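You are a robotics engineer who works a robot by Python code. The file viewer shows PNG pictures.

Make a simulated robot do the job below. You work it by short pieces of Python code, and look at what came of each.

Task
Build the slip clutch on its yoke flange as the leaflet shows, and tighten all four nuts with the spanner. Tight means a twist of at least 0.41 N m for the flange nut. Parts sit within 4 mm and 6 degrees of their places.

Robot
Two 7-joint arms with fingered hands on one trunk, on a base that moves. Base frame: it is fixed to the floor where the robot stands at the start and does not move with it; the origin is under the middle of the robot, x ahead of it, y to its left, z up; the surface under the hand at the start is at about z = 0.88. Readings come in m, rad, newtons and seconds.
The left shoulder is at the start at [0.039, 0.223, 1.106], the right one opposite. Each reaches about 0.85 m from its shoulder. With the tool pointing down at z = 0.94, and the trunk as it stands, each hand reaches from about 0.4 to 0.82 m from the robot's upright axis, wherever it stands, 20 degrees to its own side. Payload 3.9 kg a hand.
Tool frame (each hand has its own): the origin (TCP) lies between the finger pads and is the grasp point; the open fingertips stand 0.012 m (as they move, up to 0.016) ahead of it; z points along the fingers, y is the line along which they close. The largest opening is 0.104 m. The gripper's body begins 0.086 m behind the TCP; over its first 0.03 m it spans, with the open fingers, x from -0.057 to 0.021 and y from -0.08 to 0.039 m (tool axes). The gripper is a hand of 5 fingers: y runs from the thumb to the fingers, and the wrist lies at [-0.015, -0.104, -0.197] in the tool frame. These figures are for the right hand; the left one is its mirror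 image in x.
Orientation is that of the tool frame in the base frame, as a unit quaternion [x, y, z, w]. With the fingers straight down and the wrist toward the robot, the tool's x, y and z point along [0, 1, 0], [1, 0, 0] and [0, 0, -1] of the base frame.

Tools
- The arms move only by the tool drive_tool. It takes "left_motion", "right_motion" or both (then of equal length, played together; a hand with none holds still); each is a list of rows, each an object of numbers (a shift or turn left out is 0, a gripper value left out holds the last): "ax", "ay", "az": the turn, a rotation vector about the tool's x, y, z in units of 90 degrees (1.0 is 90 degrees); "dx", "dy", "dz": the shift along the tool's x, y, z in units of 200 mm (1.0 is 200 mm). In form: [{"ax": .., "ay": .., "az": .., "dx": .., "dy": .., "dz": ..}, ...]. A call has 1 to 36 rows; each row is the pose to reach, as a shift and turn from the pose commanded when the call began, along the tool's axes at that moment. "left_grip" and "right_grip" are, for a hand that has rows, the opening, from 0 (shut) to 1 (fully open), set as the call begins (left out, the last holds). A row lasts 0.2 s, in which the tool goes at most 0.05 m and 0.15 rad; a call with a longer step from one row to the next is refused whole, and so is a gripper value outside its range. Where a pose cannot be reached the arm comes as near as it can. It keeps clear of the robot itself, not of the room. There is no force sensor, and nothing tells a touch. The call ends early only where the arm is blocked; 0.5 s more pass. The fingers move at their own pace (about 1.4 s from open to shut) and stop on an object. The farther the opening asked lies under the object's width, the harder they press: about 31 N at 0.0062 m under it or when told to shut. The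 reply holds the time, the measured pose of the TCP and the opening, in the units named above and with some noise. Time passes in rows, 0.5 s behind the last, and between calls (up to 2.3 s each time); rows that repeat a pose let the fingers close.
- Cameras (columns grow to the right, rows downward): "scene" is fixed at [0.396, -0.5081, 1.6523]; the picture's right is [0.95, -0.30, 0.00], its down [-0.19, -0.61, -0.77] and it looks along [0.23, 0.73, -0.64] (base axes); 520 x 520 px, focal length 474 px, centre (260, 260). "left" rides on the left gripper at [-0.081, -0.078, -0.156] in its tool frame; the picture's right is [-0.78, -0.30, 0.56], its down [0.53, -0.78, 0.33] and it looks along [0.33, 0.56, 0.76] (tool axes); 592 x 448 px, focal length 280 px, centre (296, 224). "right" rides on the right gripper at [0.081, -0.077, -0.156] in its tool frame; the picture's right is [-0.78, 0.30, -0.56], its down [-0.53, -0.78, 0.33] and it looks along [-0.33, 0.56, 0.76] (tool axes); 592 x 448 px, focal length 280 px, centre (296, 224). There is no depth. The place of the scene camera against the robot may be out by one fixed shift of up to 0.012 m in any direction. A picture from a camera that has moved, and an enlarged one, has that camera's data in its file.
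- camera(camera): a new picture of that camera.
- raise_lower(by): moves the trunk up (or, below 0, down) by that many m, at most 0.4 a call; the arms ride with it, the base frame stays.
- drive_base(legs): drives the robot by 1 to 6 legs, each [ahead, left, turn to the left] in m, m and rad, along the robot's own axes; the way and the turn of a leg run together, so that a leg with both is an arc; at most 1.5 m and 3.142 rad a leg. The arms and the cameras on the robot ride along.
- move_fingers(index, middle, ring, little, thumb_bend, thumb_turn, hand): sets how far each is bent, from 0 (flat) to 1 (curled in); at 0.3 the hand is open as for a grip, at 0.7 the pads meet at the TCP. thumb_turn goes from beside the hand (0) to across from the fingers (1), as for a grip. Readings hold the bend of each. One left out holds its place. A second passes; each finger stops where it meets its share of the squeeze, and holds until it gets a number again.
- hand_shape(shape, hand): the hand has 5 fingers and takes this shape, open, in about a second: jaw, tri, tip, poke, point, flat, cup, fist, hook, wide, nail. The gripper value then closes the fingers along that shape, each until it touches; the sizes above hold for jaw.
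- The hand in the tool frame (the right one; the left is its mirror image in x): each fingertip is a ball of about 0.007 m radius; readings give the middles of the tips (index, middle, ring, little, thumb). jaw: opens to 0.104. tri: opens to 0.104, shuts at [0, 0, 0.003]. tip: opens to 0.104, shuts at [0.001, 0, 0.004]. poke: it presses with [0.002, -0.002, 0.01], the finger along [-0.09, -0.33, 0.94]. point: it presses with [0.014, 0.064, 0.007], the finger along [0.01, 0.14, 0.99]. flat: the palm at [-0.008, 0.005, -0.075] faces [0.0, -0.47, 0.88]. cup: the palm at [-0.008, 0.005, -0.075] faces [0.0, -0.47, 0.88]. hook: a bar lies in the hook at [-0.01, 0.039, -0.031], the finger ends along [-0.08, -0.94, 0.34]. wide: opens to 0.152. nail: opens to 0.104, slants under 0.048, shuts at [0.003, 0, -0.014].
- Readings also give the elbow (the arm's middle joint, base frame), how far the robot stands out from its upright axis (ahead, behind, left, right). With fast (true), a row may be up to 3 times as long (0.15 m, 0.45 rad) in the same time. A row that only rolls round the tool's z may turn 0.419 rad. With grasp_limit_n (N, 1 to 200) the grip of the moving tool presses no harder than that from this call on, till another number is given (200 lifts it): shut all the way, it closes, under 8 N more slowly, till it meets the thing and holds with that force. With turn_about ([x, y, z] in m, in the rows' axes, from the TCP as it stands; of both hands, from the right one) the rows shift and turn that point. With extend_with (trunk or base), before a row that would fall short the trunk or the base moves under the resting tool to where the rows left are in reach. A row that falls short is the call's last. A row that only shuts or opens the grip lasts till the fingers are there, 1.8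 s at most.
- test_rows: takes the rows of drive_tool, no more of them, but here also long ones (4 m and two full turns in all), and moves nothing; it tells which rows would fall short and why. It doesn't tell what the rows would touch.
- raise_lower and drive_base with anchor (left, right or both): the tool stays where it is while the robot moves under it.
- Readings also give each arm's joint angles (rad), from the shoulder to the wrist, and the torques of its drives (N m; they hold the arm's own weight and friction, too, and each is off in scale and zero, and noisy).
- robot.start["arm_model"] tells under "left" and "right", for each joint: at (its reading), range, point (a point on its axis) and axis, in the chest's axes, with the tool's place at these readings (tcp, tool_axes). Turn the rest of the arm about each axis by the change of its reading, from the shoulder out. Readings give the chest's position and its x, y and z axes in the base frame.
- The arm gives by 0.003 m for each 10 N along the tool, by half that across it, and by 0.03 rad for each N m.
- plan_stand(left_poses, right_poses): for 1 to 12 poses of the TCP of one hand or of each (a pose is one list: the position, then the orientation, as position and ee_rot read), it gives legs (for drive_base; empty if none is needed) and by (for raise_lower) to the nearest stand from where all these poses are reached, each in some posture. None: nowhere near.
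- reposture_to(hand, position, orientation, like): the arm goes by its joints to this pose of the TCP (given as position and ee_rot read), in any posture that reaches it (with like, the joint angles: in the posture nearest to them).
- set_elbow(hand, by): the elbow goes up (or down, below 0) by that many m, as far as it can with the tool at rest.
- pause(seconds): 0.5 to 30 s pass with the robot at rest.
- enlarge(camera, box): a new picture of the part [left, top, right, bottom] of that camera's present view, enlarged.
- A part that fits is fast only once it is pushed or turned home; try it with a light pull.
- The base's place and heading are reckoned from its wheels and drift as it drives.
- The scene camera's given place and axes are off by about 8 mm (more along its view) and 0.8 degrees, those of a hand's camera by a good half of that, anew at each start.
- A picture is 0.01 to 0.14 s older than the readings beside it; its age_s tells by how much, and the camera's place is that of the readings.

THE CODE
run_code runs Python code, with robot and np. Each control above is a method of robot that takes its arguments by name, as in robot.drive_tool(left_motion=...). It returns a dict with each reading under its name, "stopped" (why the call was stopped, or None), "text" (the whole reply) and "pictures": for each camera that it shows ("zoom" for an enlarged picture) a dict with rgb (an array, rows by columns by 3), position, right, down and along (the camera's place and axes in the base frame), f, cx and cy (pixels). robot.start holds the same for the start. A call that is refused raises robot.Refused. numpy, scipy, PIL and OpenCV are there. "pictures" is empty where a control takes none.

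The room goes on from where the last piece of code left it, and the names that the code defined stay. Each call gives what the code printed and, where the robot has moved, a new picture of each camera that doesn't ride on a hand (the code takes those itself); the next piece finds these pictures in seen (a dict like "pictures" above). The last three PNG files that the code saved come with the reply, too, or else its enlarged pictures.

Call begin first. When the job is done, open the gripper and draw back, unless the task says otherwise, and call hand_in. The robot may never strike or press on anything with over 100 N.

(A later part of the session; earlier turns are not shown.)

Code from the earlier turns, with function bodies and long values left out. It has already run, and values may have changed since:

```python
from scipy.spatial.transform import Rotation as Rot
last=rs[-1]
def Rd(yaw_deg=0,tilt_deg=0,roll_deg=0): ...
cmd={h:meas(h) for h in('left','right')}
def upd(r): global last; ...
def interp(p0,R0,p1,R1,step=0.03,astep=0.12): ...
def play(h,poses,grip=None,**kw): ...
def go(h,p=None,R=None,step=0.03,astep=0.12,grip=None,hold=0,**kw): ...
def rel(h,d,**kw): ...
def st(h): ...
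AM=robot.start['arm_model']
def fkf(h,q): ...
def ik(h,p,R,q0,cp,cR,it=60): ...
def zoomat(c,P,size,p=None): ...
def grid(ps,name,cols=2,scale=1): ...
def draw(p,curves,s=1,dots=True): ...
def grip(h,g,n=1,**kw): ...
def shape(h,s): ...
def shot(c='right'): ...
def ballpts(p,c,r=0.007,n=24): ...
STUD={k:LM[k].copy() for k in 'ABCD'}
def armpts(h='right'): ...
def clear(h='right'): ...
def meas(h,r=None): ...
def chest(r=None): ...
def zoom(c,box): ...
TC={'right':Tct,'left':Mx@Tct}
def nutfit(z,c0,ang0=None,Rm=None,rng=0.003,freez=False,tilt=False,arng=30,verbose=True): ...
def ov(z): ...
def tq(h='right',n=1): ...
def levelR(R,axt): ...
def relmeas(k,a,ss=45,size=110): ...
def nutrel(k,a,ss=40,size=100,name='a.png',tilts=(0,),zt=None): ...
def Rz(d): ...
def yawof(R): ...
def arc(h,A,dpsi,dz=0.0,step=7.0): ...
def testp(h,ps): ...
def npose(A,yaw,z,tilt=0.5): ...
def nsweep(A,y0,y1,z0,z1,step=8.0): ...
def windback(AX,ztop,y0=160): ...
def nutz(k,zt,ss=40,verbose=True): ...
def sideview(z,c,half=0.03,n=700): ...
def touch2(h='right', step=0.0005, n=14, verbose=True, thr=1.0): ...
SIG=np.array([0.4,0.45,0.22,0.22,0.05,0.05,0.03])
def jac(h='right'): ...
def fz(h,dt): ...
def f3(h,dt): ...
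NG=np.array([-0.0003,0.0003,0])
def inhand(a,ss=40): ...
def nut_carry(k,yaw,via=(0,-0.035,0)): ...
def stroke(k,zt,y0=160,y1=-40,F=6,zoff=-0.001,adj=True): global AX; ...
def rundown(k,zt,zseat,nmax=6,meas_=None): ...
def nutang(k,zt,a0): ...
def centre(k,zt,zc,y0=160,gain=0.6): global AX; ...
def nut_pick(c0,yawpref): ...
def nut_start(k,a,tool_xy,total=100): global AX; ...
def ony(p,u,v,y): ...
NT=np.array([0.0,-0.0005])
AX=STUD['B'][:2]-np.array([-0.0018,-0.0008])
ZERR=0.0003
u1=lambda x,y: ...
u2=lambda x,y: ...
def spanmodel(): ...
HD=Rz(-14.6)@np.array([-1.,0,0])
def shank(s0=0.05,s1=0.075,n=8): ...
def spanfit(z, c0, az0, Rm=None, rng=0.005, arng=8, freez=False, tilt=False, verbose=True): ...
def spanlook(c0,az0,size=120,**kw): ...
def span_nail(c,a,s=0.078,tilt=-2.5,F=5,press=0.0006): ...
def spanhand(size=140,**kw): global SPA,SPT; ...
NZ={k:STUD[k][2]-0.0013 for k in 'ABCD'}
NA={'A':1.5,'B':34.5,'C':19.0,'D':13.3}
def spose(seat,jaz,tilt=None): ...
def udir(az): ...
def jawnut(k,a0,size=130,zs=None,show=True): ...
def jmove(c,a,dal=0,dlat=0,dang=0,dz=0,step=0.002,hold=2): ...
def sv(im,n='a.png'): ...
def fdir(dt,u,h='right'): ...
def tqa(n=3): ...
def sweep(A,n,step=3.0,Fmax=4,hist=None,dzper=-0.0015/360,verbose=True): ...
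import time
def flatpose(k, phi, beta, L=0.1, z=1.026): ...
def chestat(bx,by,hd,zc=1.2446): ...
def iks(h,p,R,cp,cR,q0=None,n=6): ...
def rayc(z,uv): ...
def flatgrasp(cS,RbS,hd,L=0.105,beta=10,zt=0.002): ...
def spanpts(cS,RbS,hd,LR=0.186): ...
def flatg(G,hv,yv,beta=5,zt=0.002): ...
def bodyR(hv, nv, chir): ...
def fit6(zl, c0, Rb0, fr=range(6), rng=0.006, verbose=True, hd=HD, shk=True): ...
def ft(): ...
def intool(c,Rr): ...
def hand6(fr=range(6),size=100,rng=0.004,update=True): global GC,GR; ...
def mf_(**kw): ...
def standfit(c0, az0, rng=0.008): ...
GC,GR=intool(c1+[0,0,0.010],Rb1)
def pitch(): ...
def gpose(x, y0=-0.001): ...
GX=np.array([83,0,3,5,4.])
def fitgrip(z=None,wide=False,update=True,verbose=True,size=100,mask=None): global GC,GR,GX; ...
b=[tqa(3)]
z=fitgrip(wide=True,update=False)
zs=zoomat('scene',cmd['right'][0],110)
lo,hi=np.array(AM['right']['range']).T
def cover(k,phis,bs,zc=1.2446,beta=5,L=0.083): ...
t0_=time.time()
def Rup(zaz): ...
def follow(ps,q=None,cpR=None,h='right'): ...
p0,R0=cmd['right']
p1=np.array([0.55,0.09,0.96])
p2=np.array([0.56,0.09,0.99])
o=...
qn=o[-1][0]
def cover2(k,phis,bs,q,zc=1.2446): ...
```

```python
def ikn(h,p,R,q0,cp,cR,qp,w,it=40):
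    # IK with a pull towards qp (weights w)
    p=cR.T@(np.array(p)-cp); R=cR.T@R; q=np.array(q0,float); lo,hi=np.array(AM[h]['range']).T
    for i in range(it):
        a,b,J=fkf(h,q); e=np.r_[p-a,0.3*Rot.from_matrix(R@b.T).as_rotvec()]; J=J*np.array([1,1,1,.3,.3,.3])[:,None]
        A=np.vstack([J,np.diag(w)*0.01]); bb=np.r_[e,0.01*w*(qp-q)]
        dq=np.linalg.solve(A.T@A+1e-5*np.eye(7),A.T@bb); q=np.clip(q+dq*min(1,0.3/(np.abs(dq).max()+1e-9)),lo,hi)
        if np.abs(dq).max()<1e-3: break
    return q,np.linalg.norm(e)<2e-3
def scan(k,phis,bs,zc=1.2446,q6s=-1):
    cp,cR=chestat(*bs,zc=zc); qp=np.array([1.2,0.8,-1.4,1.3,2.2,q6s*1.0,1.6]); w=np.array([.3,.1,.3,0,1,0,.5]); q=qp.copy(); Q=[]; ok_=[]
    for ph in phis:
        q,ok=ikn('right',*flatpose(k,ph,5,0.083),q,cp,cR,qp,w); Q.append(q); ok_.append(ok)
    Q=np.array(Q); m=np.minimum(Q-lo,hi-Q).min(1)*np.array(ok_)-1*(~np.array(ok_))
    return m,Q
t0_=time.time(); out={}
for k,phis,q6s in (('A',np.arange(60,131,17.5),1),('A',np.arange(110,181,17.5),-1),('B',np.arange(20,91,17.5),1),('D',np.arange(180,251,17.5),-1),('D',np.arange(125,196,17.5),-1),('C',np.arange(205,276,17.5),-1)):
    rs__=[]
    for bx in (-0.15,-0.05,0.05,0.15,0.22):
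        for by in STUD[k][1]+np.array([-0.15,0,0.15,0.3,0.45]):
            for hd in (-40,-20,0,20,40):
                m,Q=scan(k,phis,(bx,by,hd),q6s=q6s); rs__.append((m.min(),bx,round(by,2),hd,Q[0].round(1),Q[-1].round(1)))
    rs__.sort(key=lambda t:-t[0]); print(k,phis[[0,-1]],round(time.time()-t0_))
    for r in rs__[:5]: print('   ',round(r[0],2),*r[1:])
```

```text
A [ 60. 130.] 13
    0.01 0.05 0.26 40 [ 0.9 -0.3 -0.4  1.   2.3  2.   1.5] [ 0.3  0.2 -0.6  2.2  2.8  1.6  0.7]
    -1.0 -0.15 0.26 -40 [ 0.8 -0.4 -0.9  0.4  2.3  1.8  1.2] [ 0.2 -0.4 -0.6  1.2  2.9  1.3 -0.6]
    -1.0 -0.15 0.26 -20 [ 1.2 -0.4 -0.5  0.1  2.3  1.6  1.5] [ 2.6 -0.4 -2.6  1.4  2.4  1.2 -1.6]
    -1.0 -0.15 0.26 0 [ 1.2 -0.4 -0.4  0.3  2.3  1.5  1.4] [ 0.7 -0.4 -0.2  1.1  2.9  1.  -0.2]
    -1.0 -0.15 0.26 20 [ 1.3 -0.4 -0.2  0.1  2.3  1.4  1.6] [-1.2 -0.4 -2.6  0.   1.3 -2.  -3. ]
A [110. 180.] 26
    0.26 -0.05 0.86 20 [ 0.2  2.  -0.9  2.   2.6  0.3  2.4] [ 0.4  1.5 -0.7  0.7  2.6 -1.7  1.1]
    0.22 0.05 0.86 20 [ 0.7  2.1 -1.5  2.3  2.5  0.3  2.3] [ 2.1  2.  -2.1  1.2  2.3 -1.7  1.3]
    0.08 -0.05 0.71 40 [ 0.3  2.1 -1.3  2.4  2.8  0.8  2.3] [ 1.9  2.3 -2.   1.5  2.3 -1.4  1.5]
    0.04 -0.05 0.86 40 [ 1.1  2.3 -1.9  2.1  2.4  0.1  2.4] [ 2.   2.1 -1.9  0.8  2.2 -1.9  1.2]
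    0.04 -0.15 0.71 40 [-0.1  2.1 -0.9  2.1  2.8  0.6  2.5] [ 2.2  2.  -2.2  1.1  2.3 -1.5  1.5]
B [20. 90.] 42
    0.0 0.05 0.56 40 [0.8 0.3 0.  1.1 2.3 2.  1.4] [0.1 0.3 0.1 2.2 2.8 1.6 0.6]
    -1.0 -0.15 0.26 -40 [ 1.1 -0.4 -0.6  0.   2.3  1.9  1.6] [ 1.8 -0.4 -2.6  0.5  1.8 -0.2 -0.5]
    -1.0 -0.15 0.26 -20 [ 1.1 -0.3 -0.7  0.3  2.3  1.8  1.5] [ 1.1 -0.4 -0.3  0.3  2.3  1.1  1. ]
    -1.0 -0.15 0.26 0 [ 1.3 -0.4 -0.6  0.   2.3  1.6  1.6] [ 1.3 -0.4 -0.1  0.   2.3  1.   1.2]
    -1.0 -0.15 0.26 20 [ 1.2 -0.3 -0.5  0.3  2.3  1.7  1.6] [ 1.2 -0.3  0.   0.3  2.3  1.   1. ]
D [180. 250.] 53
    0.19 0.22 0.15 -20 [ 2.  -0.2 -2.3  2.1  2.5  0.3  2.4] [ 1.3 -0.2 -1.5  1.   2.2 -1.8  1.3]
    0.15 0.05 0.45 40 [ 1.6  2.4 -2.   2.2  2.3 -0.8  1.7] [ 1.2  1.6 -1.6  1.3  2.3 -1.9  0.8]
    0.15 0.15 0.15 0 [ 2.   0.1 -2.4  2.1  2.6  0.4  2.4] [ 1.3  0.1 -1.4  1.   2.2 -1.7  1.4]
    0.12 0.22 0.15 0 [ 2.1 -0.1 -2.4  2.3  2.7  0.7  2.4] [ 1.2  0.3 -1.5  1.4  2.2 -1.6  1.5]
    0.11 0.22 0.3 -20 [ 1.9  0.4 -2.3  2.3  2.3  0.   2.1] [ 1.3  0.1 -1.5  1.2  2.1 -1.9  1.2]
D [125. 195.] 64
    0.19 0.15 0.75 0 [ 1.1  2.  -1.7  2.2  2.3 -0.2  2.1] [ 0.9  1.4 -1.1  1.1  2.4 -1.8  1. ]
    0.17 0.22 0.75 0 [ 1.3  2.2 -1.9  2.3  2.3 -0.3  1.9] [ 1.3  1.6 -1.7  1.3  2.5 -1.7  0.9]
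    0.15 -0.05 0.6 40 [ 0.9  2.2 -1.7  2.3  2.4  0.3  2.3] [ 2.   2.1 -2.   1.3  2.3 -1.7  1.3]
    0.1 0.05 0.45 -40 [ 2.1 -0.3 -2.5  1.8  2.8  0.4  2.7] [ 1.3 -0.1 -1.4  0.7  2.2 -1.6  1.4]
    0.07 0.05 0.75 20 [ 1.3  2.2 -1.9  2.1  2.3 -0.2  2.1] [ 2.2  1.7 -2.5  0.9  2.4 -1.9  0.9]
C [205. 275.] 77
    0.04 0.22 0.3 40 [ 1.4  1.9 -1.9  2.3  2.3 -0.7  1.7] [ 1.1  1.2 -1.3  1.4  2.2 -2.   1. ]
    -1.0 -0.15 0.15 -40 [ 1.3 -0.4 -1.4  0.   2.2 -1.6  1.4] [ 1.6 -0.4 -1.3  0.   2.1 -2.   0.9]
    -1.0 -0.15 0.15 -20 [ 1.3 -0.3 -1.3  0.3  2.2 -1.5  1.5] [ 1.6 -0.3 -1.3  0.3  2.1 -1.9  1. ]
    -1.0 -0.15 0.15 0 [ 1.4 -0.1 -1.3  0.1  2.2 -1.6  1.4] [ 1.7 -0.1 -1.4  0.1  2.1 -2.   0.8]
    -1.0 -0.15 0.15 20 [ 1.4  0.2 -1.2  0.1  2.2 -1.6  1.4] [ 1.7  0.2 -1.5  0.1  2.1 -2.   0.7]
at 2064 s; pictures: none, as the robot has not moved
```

```python
go('right',np.r_[cmd['right'][0][:2],0.8990],step=0.003,hold=1)
go('right',np.r_[cmd['right'][0][:2],0.8965],step=0.001,hold=2); st('right')
grip('right',0.0,1,grasp_limit_n=5); grip('right',0.06,3); ft(); grip('right',0.14,2); grip('right',0.3,2); ft()
PARK=(cmd['right'][0].copy(),cmd['right'][1].copy())
rel('right',[0,0,0.03],step=0.008,hold=2)
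p,R=PARK; c1,Rb1,az1,z=standfit(p+R@np.array([0.082,-0.006,0.006]),yawof(R)+90); sv(ov(z))
rel('right',[0,0,0.10],step=0.02)
print(NG,NT,ZERR,AX)
```

```text
right p [0.5307 0.0989 0.896 ] err mm [ 0.7 -1.1 -0.5] deg [-0.31  0.16  0.06] w 0.0009 q [ 1.51  0.84 -2.    1.98  0.63 -1.24  1.98] t 2066.1
tips [ 8.9 10.2  3.9] [-9.4 10.2  4.4] [  0. -11.   3.] w 0.0046 [0.67, 0.68, 0.96, 0.97, 0.68, 1.0]
tips [ 9.2 22.2  4. ] [-8.7 22.9  4.2] [ -0.1 -22.4   3.1] w 0.0296 [0.58, 0.58, 0.95, 0.96, 0.59, 1.0]
stand [0.5604 0.1764 0.9005] az 63.3 roll 1.1 score 0.55
[-0.0003  0.0003  0.    ] [ 0.     -0.0005] 0.0003 [0.6581 0.4091]
at 2073 s; pictures: scene, a.png
```

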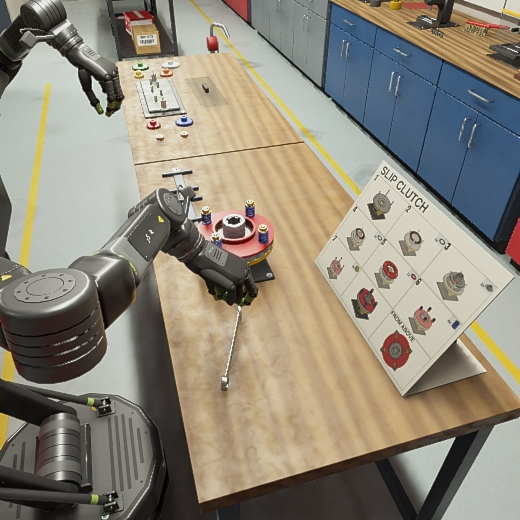

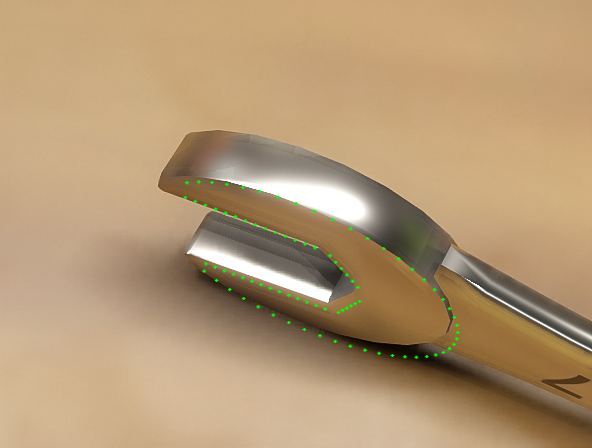

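```python
R=Rd(50,-60); print(R)
if R[:,2]@udir(50)<0: R=Rd(50,60)
camp=np.array([0.43,0.08,1.019]); p=camp-R@TC['right']; print(p,R[:,2])
p0,R0=cmd['right']; ps=interp(p0,R0,p+[0,0,0.05],R,0.03,0.12)+interp(p+[0,0,0.05],R,p,R,0.02,0.1); print(testp('right',ps)); print(follow(ps)[-1])
```

```text
[[-0.766   0.3214  0.5567]
 [ 0.6428  0.383   0.6634]
 [ 0.      0.866  -0.5   ]]
[0.6039 0.1612 1.008 ] [ 0.5567  0.6634 -0.5   ]
every row is in reach
(array([ 1.5547,  0.994 , -2.2446,  1.719 , -1.6712, -0.7829,  3.002 ]), False)
at 2073 s; pictures: scene
```

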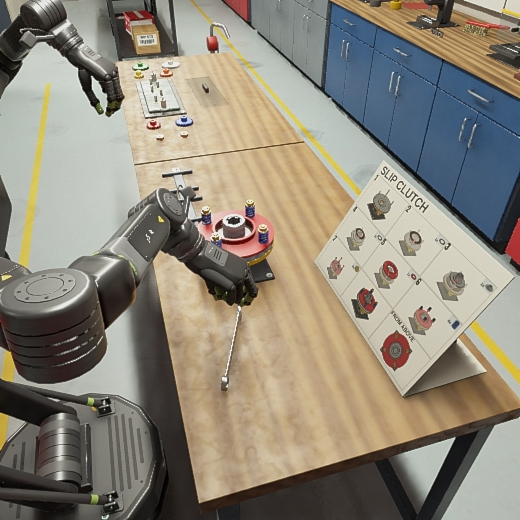

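```python
grip('right',0.1,1)
go('right',p0+[0,0,0.03],R0); pm_=p+[-0.01,-0.02,0.05]
go('right',pm_,R,step=0.03,astep=0.1,hold=1); st('right'); print(last['right_elbow'],armpts().round(3))
go('right',p,R,step=0.015,hold=2); st('right')
ims=[]
for k in 'DCAB':
    P=np.r_[STUD[k][:2],1.019]; z=zoomat('right',P,90); ims.append(sideview(z,P,half=0.022,n=660))
sv(np.vstack([np.hstack(ims[:2]),np.hstack(ims[2:])])); sv(shot('right')['rgb'],'b.png')
```

```text
right p [0.5937 0.141  1.058 ] err mm [-0.2 -0.2 -0. ] deg [-0.16  0.13 -0.34] w 0.0103 q [ 0.32  0.68 -0.22  1.7  -1.    0.63  1.86] t 2079.3
[0.1719, -0.0963, 1.0015] [[ 0.074  0.171  1.242]
 [ 0.074  0.102  1.241]
 [ 0.097  0.04   1.168]
 [ 0.171 -0.1    1.001]
 [ 0.268 -0.089  1.013]
 [ 0.46  -0.04   1.067]
 [ 0.495  0.002  1.074]]
right p [0.6053 0.1624 1.0072] err mm [ 1.4  1.2 -0.8] deg [-0.09  0.16 -0.47] w 0.0103 q [ 0.31  0.56 -0.24  1.57 -0.99  0.66  1.7 ] t 2080.5
elev 0.8 px/mm 15.0
elev 0.6 px/mm 15.0
elev 0.6 px/mm 15.0
elev 0.5 px/mm 15.0
at 2081 s; pictures: scene, a.png, b.png
```

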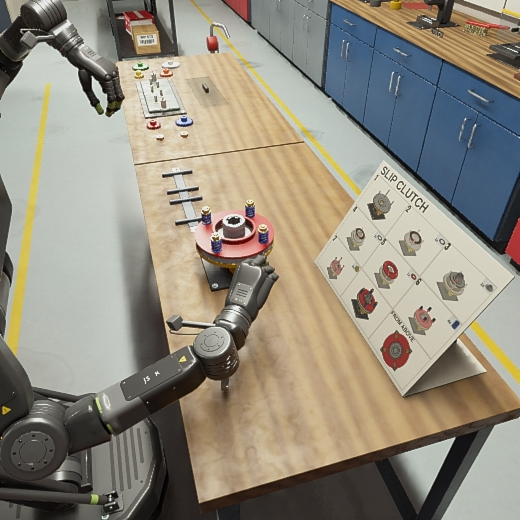

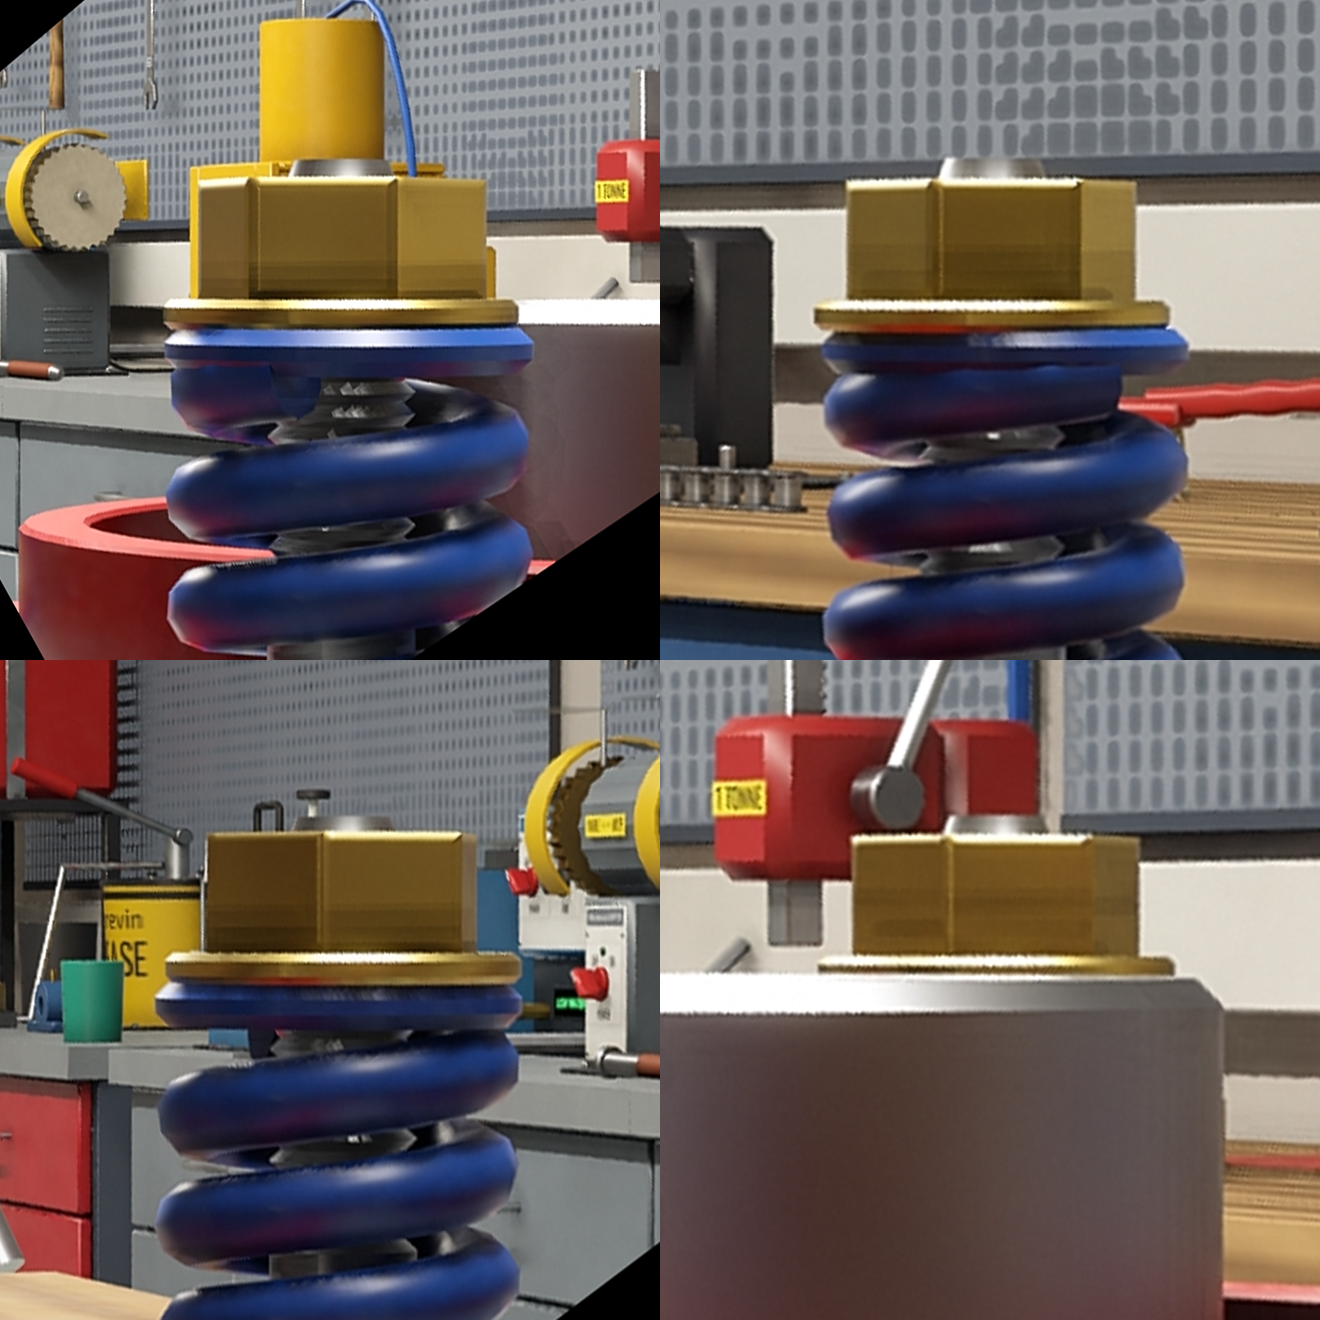

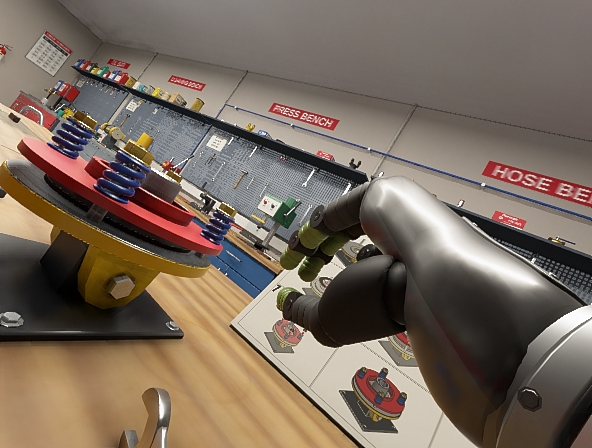

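```python
SIDE=(p.copy(),R.copy())
go('right',pm_,R,step=0.02); go('right',[0.53,0.13,1.09],Rd(20),step=0.03,astep=0.1); st('right')
grip('right',0.3,1,grasp_limit_n=6)
k='D'; AX=STUD[k][:2]+[0.0015,0.0]; NA['D']=22.0
y0=NA[k]+30+60
ps=interp(*cmd['right'],*npose(AX,y0,1.075),0.03,0.12); print(testp('right',ps))
play('right',ps); go('right',*npose(AX,y0,1.045),step=0.01,hold=2); st('right'); print(clear())
def nutlook(k,a0=None,size=100,arng=15):
    c0=np.r_[STUD[k][:2],NZ[k]]; z0=zoomat('right',c0,size); c,a,_=nutfit(z0,c0,a0,rng=0.004,arng=arng,verbose=False); p,Rr=meas('right'); it=Rr.T@(c-p)
    print(k,'nut',c.round(4),'ang',round(a,1),'in tool',(it*1000).round(1)); return c,a,it,z0
c,a,it,z=nutlook(k,22); sv(ov(z))
```

```text
right p [0.5308 0.1317 1.0909] err mm [0.8 1.7 0.9] deg [-0.12  0.23 -0.05] w 0.0103 q [ 1.48  0.99 -1.3   2.03  1.2  -1.26  0.7 ] t 2087.6
every row is in reach
right p [0.5487 0.3002 1.0441] err mm [ 2.1  1.1 -0.9] deg [-0.1   0.08 -0.21] w 0.03 q [ 1.42  0.36 -1.27  1.24  1.92 -1.46 -1.1 ] t 2093.6
0.2373178525621931
D nut [0.547  0.2999 1.0292] ang 23.1 in tool [ 1.6  0.5 14.9]
at 2094 s; pictures: scene, a.png
```

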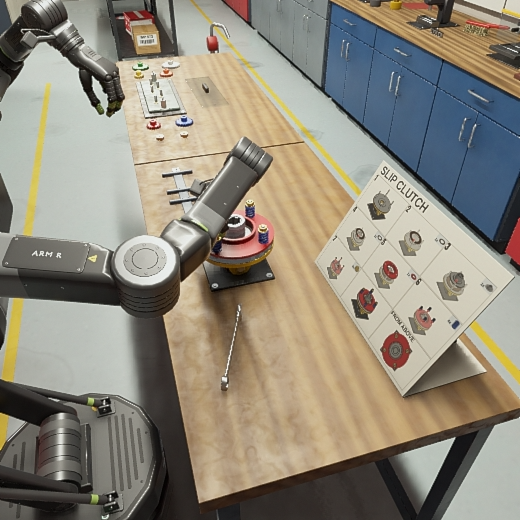

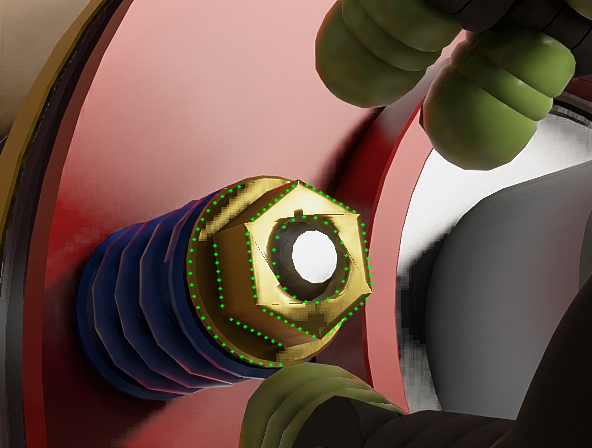

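```python
shape('right','tip'); grip('right',0.28,2,grasp_limit_n=8); ft()
def tpose(A,yaw,z):
    R=Rd(yaw,0); return np.r_[A[:2],z]-R@np.array([0.001,0,0]),R
def fturn(k,A,y0,y1,z,F=8,step=15,stoplag=14):
    a=NA[k]; go('right',*tpose(A,y0,z),step=0.004,hold=2)
    grip('right',0.0,2,grasp_limit_n=F); ft(); y=y0; ims=[]; t0=tq(); tot=0
    a1,z0,sc=nutang(k,NZ[k],a-10); tot+=a1-a; a=a1; ims.append(ov(z0))
    while y>y1+1:
        d=min(step,y-y1); ps=[tpose(A,y-d*i/2,z-0.0015*(y0-y+d*i/2)/360) for i in (1,2)]; y-=d
        r=play('right',ps+[ps[-1]]); a1,z0,sc=nutang(k,NZ[k],a-d/2-10); da=(a1-a+d/2+30)%60-30-d/2; tot+=da; a=a+da; ims.append(ov(z0))
        T=np.array(last['right_fingertips'])*1000; tz=-(np.linalg.lstsq(jac('right').T/SIG[:,None],(tq()-t0)/SIG,rcond=None)[0][5])
        print(f'hand {y-y0:.0f} nut {tot:.1f} (ang {a%60:.1f}, score {sc:.2f}) tips',T[0].round(0),T[4].round(0),'Tz',round(tz,2))
        if (y0-y)+tot>stoplag or r.get('stopped'): break
    NA[k]=a%60; grid(ims[-6:],'a.png',3,0.8)
    return tot,y
NA['D']=23.0
tot,y=fturn('D',AX,113,-7,1.0309)
```

```text
tips [-0.4 20.5  3.4] [ -8.9  -4.3 -47.3] [  0.7 -22.8   3.3] w 0.0272 [0.58, 0.93, 0.95, 0.96, 0.6, 1.0]
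tips [-0.4 13.4  5.1] [ -7.9  -2.4 -53.8] [  0.  -12.    1.4] w 0.0103 [0.63, 0.97, 1.0, 1.0, 0.65, 1.0]
hand -15 nut -1.3 (ang 21.7, score 0.48) tips [ 1. 14.  5.] [ -2. -13.   3.] Tz 0.41
hand -30 nut -7.2 (ang 15.8, score 0.54) tips [ 1. 13.  4.] [ -3. -14.   3.] Tz 0.27
at 2101 s; pictures: scene, a.png
```

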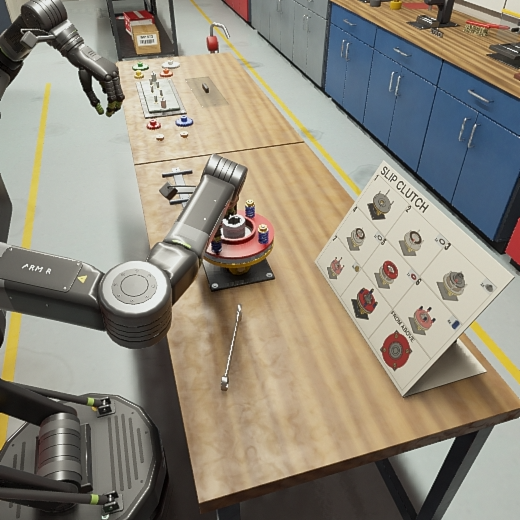

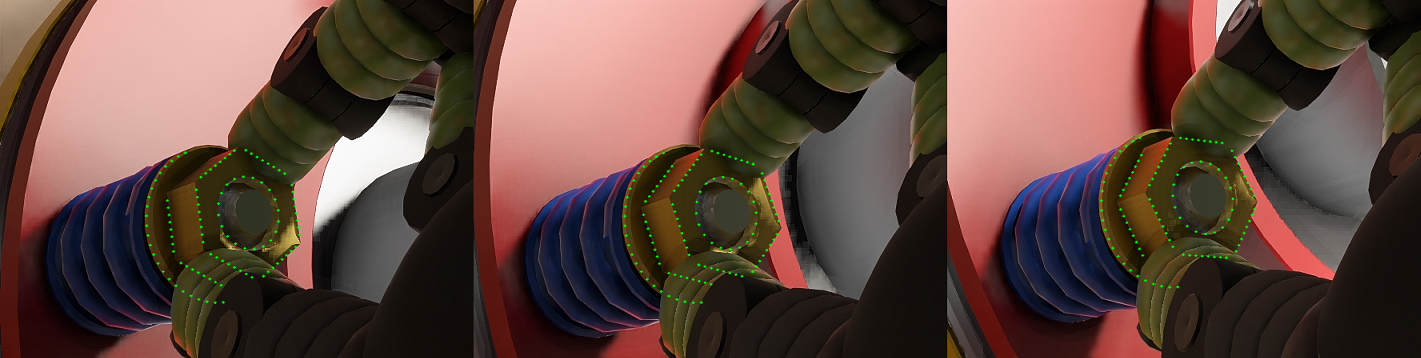

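```python
def fcont(k,A,y,y1,step=8):
    a=NA[k]; ims=[]; tot=0; y0=y; z=cmd['right'][0][2]
    while y>y1+1:
        d=min(step,y-y1); y-=d; r=play('right',[tpose(A,y,z)]*2); a1,z0,sc=nutang(k,NZ[k],a-d/2-10); da=(a1-a+d/2+30)%60-30-d/2; tot+=da; a+=da; ims.append(ov(z0))
        T=np.array(last['right_fingertips'])*1000; print(f'hand {y-y0:.0f} nut {tot:.1f} (ang {a%60:.1f}, score {sc:.2f}) tips',T[0].round(0),T[4].round(0),tq())
    NA[k]=a%60; grid(ims[-6:],'a.png',3,0.8); return tot,y
tot,y=fcont('D',AX,y,y-48)
```

```text
hand -8 nut -5.8 (ang 10.1, score 0.47) tips [ 1. 13.  4.] [ -2. -15.   3.] [17.07  3.19  7.54 -0.66  0.15  0.29  0.21]
hand -16 nut -9.5 (ang 6.4, score 0.55) tips [ 1. 12.  4.] [  0. -12.   3.] [15.62  0.76  7.14  1.78  1.21  0.09  0.37]
hand -24 nut -10.6 (ang 5.2, score 0.46) tips [ 1. 12.  4.] [  0. -12.   2.] [14.77 -1.18  7.38  1.64  1.41  0.42  0.37]
hand -32 nut -7.5 (ang 8.3, score 0.39) tips [1. 7. 3.] [-0. -7.  2.] [11.38 -0.15  3.37  0.78  1.09 -0.38  0.22]
hand -40 nut -8.6 (ang 7.2, score 0.41) tips [1. 7. 3.] [-2. -8.  1.] [12.15  0.96  4.07  0.25  0.58 -0.5   0.17]
hand -48 nut -8.0 (ang 7.8, score 0.35) tips [2. 7. 2.] [-2. -8.  1.] [10.91  1.57  4.12  0.23  0.77 -0.48  0.14]
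at 2107 s; pictures: scene, a.png
```

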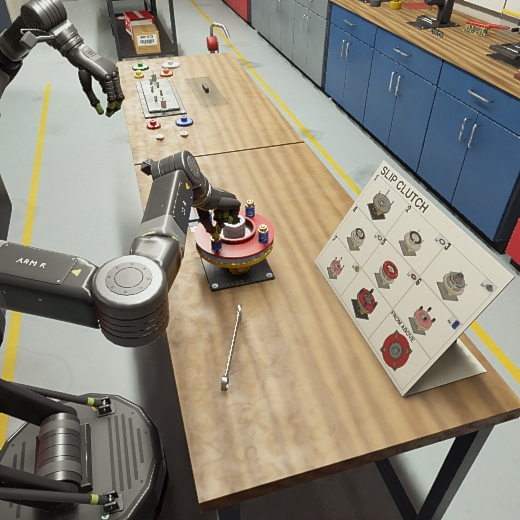

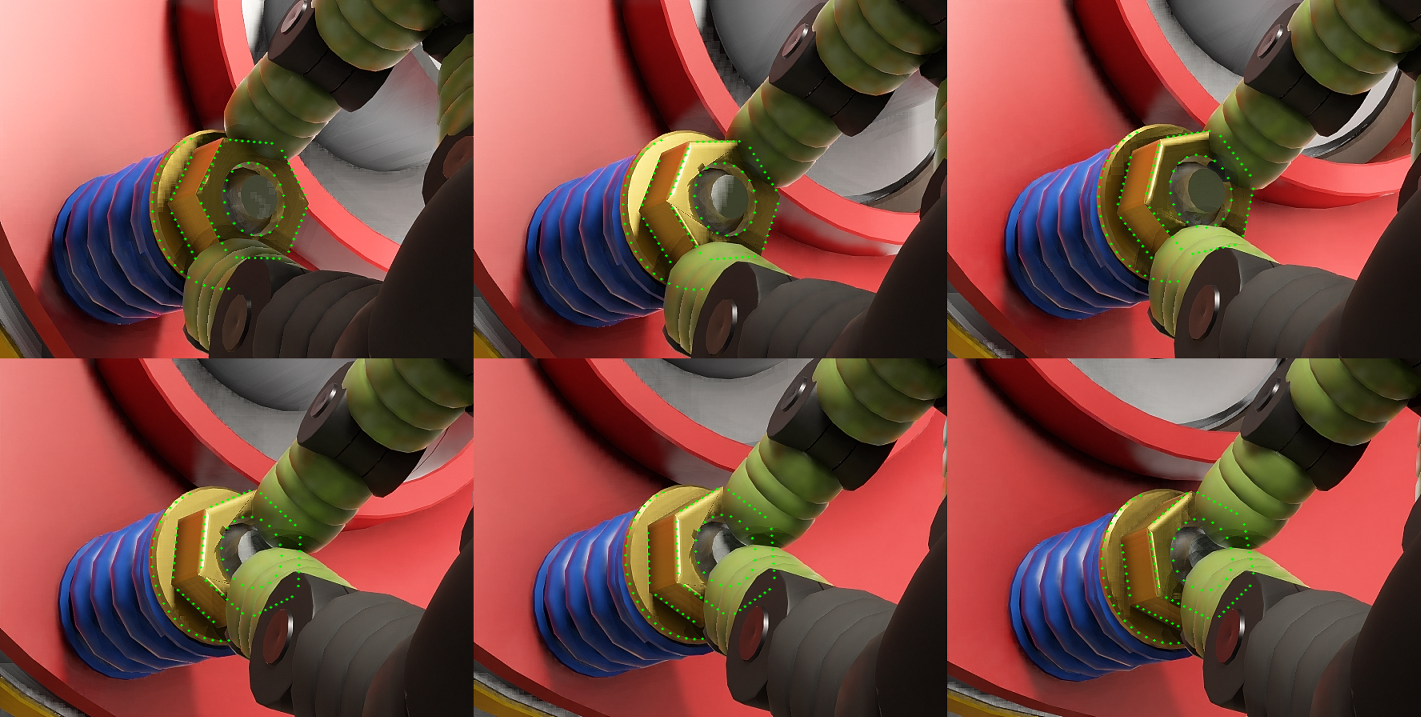

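```python
grip('right',0.3,2); rel('right',[0,0,0.012],step=0.005,hold=2)
c,a,it,z=nutlook('D',7); NA['D']=a%60
rel('right',[0,0,0.04],step=0.02); shape('right','tri'); grip('right',0.3,1,grasp_limit_n=7)
p,R=PARK
go('right',[0.53,0.13,1.08],R,step=0.03,astep=0.1); go('right',p+[0,0,0.035],R,step=0.025,hold=2); st('right')
c1,Rb1,az1,z=standfit(np.array([0.563,0.176,0.9]),63); sv(ov(z))
z=zoomat('right',p+0.02*R[:,0],330); sv(draw(z,spanpts(c1,Rb1,HD)),'b.png')
zs=zoomat('scene',p,110); sv(draw(zs,spanpts(c1+0.003*udir(az1-90),Rb1,HD)),'c.png')
```

```text
D nut [0.5472 0.3004 1.0292] ang 6.1 in tool [ 0.6 -0.3 13.7]
right p [0.5325 0.0995 0.9309] err mm [ 2.5 -0.5 -0.6] deg [ 0.07 -0.01 -0.09] w 0.033 q [ 1.24  0.91 -1.55  2.03  0.62 -1.42  1.75] t 2118.2
stand [0.5611 0.1773 0.9005] az 65.2 roll -0.2 score 0.69
at 2118 s; pictures: scene, a.png, b.png, c.png
```

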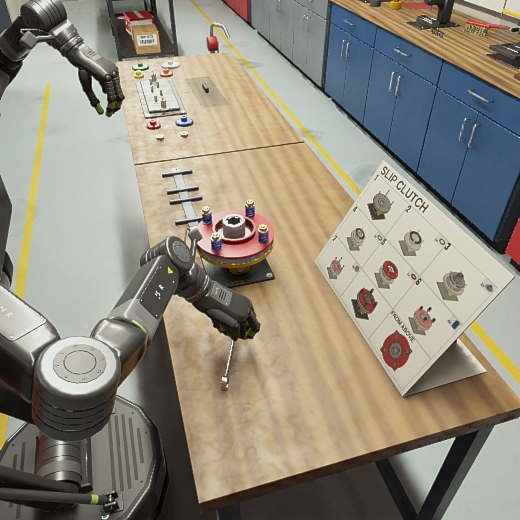

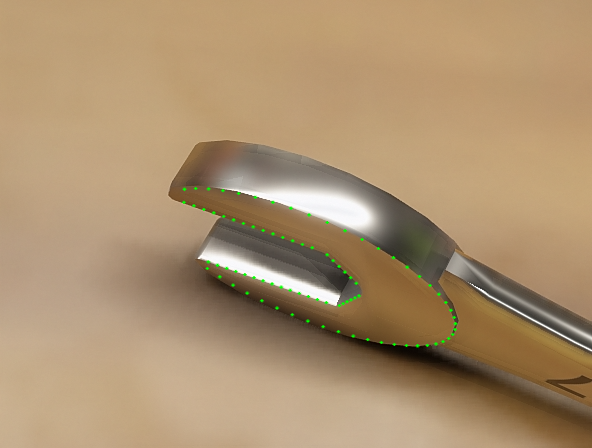

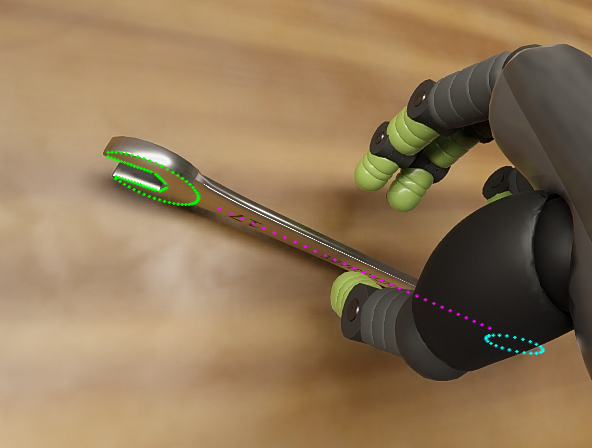

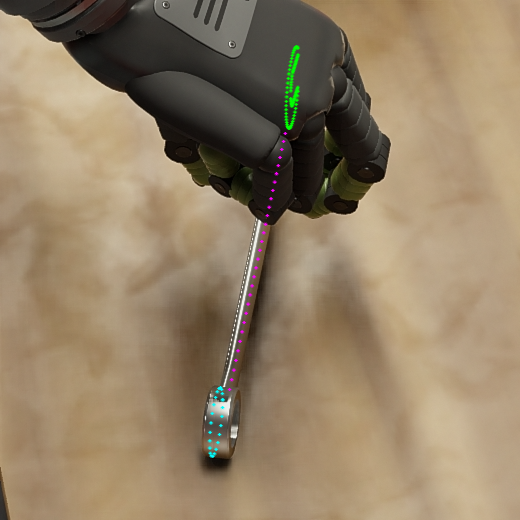

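```python
def stand_pick(c1,az,L=0.082,zt=0.0010):
    global GX
    hv=udir(az)+[0,0,0.0055/0.186]; hv/=np.linalg.norm(hv); yv=udir(az-90); seat=c1+0.003*yv
    pG,RG=flatg(seat-L*hv,hv,yv,beta=4,zt=zt)
    go('right',pG+[0,0,0.02],RG,step=0.008,hold=1); go('right',pG+[0,0,0.004],RG,step=0.006,hold=2); go('right',pG,RG,step=0.002,hold=3); st('right')
    grip('right',0.12,2,grasp_limit_n=7); ft(); p,R=meas('right'); ims=[zoomat('right',p+0.01*hv,160)['rgb']]
    grip('right',0.0,3,grasp_limit_n=7); ft(); ims.append(zoomat('right',p+0.01*hv,160)['rgb'])
    rel('right',[0,0,0.015],step=0.003,hold=2); ft(); grip('right',0.0,3,grasp_limit_n=12); ft(); p,R=meas('right'); ims.append(zoomat('right',p+0.01*hv,160)['rgb'])
    GX=np.array([L*1000,0,0,4,2.]); z=fitgrip(wide=True); ims.append(ov(z))
    sv(np.vstack([np.hstack(ims[:2]),np.hstack(ims[2:])]))
stand_pick(c1,65.0)
```

```text
right p [0.5295 0.1014 0.8996] err mm [ 0.3 -0.2  0.5] deg [-0.08  0.21 -0.09] w 0.033 q [ 1.18  0.9  -1.57  1.99  0.55 -1.34  1.73] t 2121.2
tips [ 8.8 12.8  4.6] [-7.7 13.1  4.2] [ -0.1 -15.3   3.3] w 0.0127 [0.66, 0.65, 0.95, 0.96, 0.65, 1.0]
tips [8.3 8.4 3.4] [-8.3  7.1  3.6] [-0.2 -9.3  3.6] w 0.0019 [0.7, 0.69, 1.0, 1.0, 0.69, 1.0]
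tips [8.3 8.4 3.4] [-8.3  7.1  3.6] [-0.2 -9.3  3.6] w 0.0017 [0.7, 0.7, 1.0, 1.0, 0.69, 1.0]
tips [8.3 8.4 3.4] [-10.4   7.9   3.9] [-0.2 -7.8  2.5] w 0.0014 [0.7, 0.7, 1.0, 1.0, 0.7, 1.0]
grip L,depth,pitch,beta,roll [80.1 -0.  -3.6  4.5  3.7] seat [79.9  1.1  6.1] score 0.72
at 2127 s; pictures: scene, a.png
```

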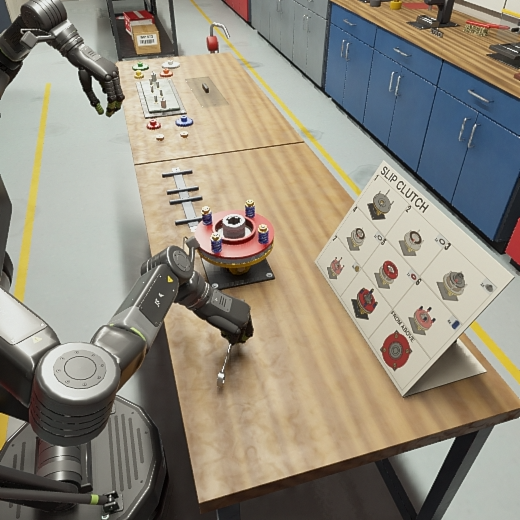

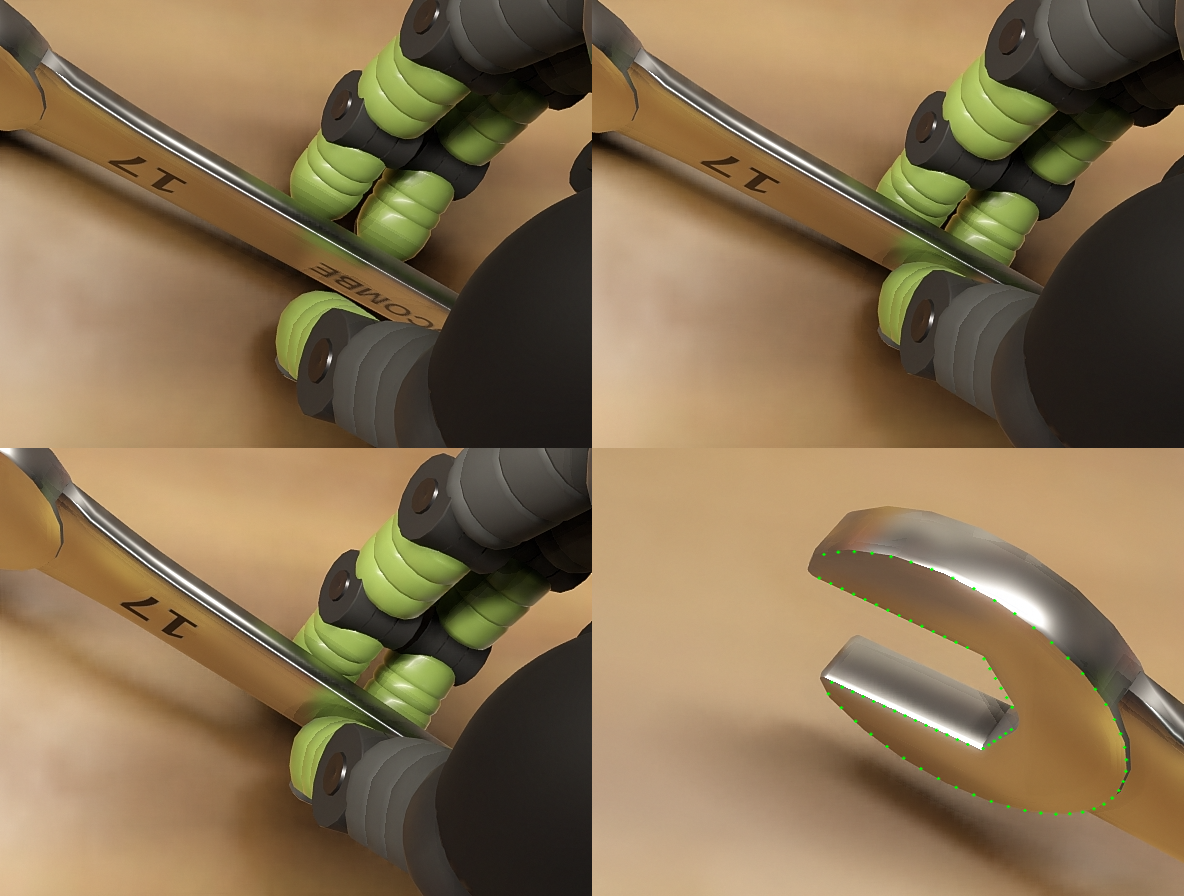

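```python
upd(robot.pause(seconds=3)); z=fitgrip(wide=True); ft()
p0,R0=cmd['right']; p1=np.array([0.55,0.10,0.945]); p2=np.array([0.56,0.10,0.975])
ps=interp(p0,R0,p1,R0,0.01,0.1)+interp(p1,R0,p2,Rup(120),0.02,0.06); print(testp('right',ps))
n=len(ps); play('right',ps[:n//2]); ft(); z=fitgrip(wide=True); play('right',ps[n//2:]+[ps[-1]]*2); st('right'); ft()
z=fitgrip(wide=True); upd(robot.pause(seconds=3)); z=fitgrip(wide=True); sv(ov(z))
p,R=meas('right'); zs=zoomat('scene',p,150); sv(draw(zs,spanpts(p+R@GC,R@GR,HD)),'b.png'); sv(shot('right')['rgb'],'c.png')
```

```text
grip L,depth,pitch,beta,roll [80.  -0.5 -0.4  5.8  3.6] seat [79.6 -3.4  7.4] score 0.69
tips [9.2 6.8 3.8] [-10.4   7.9   3.9] [-0.9 -8.5  3.5] w 0.0003 [0.7, 0.7, 1.0, 1.0, 0.7, 1.0]
every row is in reach
tips [8.8 6.4 3.4] [-9.1  6.1  3.3] [-0.9 -8.5  3.5] w 0.0017 [0.7, 0.7, 1.0, 1.0, 0.7, 1.0]
grip L,depth,pitch,beta,roll [81.   0.6  1.1  2.9  3.1] seat [80.8 -5.6  4.5] score 0.71
right p [0.5617 0.0999 0.9743] err mm [ 1.7 -0.1 -0.7] deg [-0.14  0.21  0.25] w 0.001 q [ 1.22  0.51 -1.2   0.49  2.04 -1.9   1.04] t 2137.8
tips [7.3 7.8 3.3] [-9.1  6.1  3.3] [ 0.1 -7.8  2.9] w 0.001 [0.7, 0.7, 1.0, 1.0, 0.7, 1.0]
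grip L,depth,pitch,beta,roll [79.1  3.7 -0.   4.6  3.8] seat [78.8 -4.   9.9] score 0.72
grip L,depth,pitch,beta,roll [79.1  4.3  1.   3.1  3.7] seat [79.  -5.3  8.3] score 0.72
at 2141 s; pictures: scene, a.png, b.png, c.png
```

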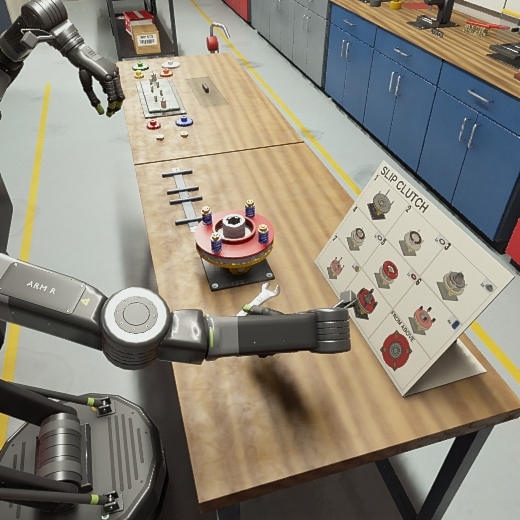

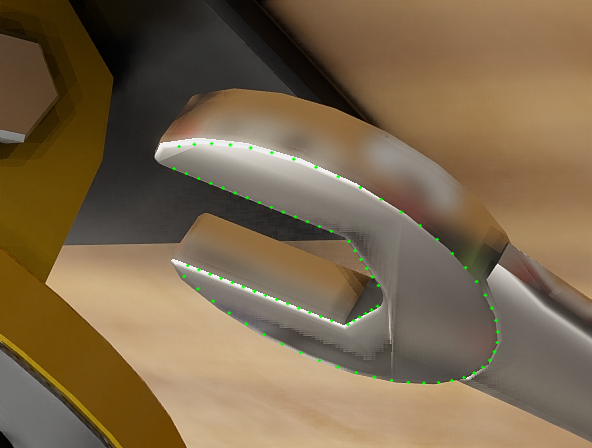

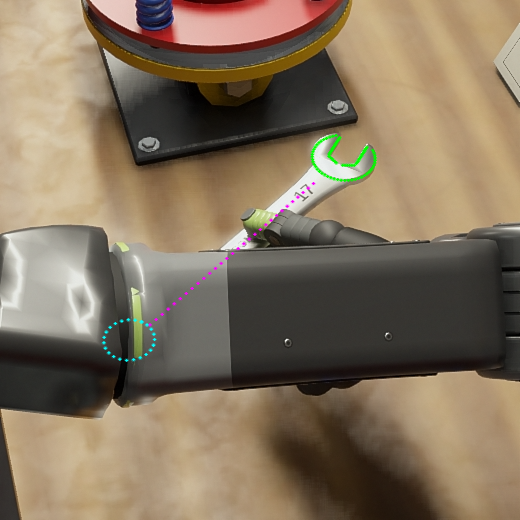

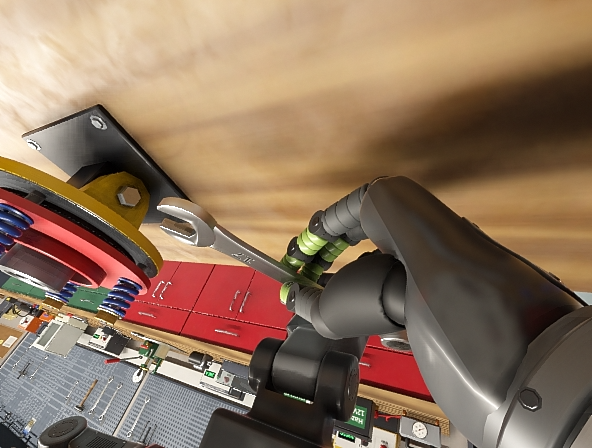

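```python
p,R=meas('right'); T=np.array(last['right_fingertips'])
zs=zoomat('scene',p+0.035*R[:,0],80); sv(draw(zs,spanpts(p+R@GC,R@GR,HD)+[ballpts(zs,p+R@T[4],0.006)]),'b.png')
def hpic():
    z=zoom('right',[200,200,360,321]); return z
ims=[]
for i in range(4):
    ims.append(hpic()['rgb']); upd(robot.pause(seconds=2.5)); ft()
sv(np.vstack([np.hstack(ims[:2]),np.hstack(ims[2:])]))
```

```text
tips [7.7 7.1 3.5] [-9.1  6.1  3.3] [-1.6 -8.1  3.2] w 0.0013 [0.7, 0.7, 1.0, 1.0, 0.7, 1.0]
tips [7.7 7.1 3.5] [-9.1  6.1  3.3] [-1.6 -8.1  3.2] w 0.0013 [0.7, 0.7, 1.0, 1.0, 0.7, 1.0]
tips [7.7 7.1 3.5] [-9.1  6.1  3.3] [-1.6 -8.1  3.2] w 0.0013 [0.7, 0.7, 1.0, 1.0, 0.7, 1.0]
tips [7.7 7.1 3.5] [-9.1  6.1  3.3] [-1.6 -8.1  3.2] w 0.0013 [0.7, 0.7, 1.0, 1.0, 0.7, 1.0]
at 2151 s; pictures: scene, b.png, a.png
```

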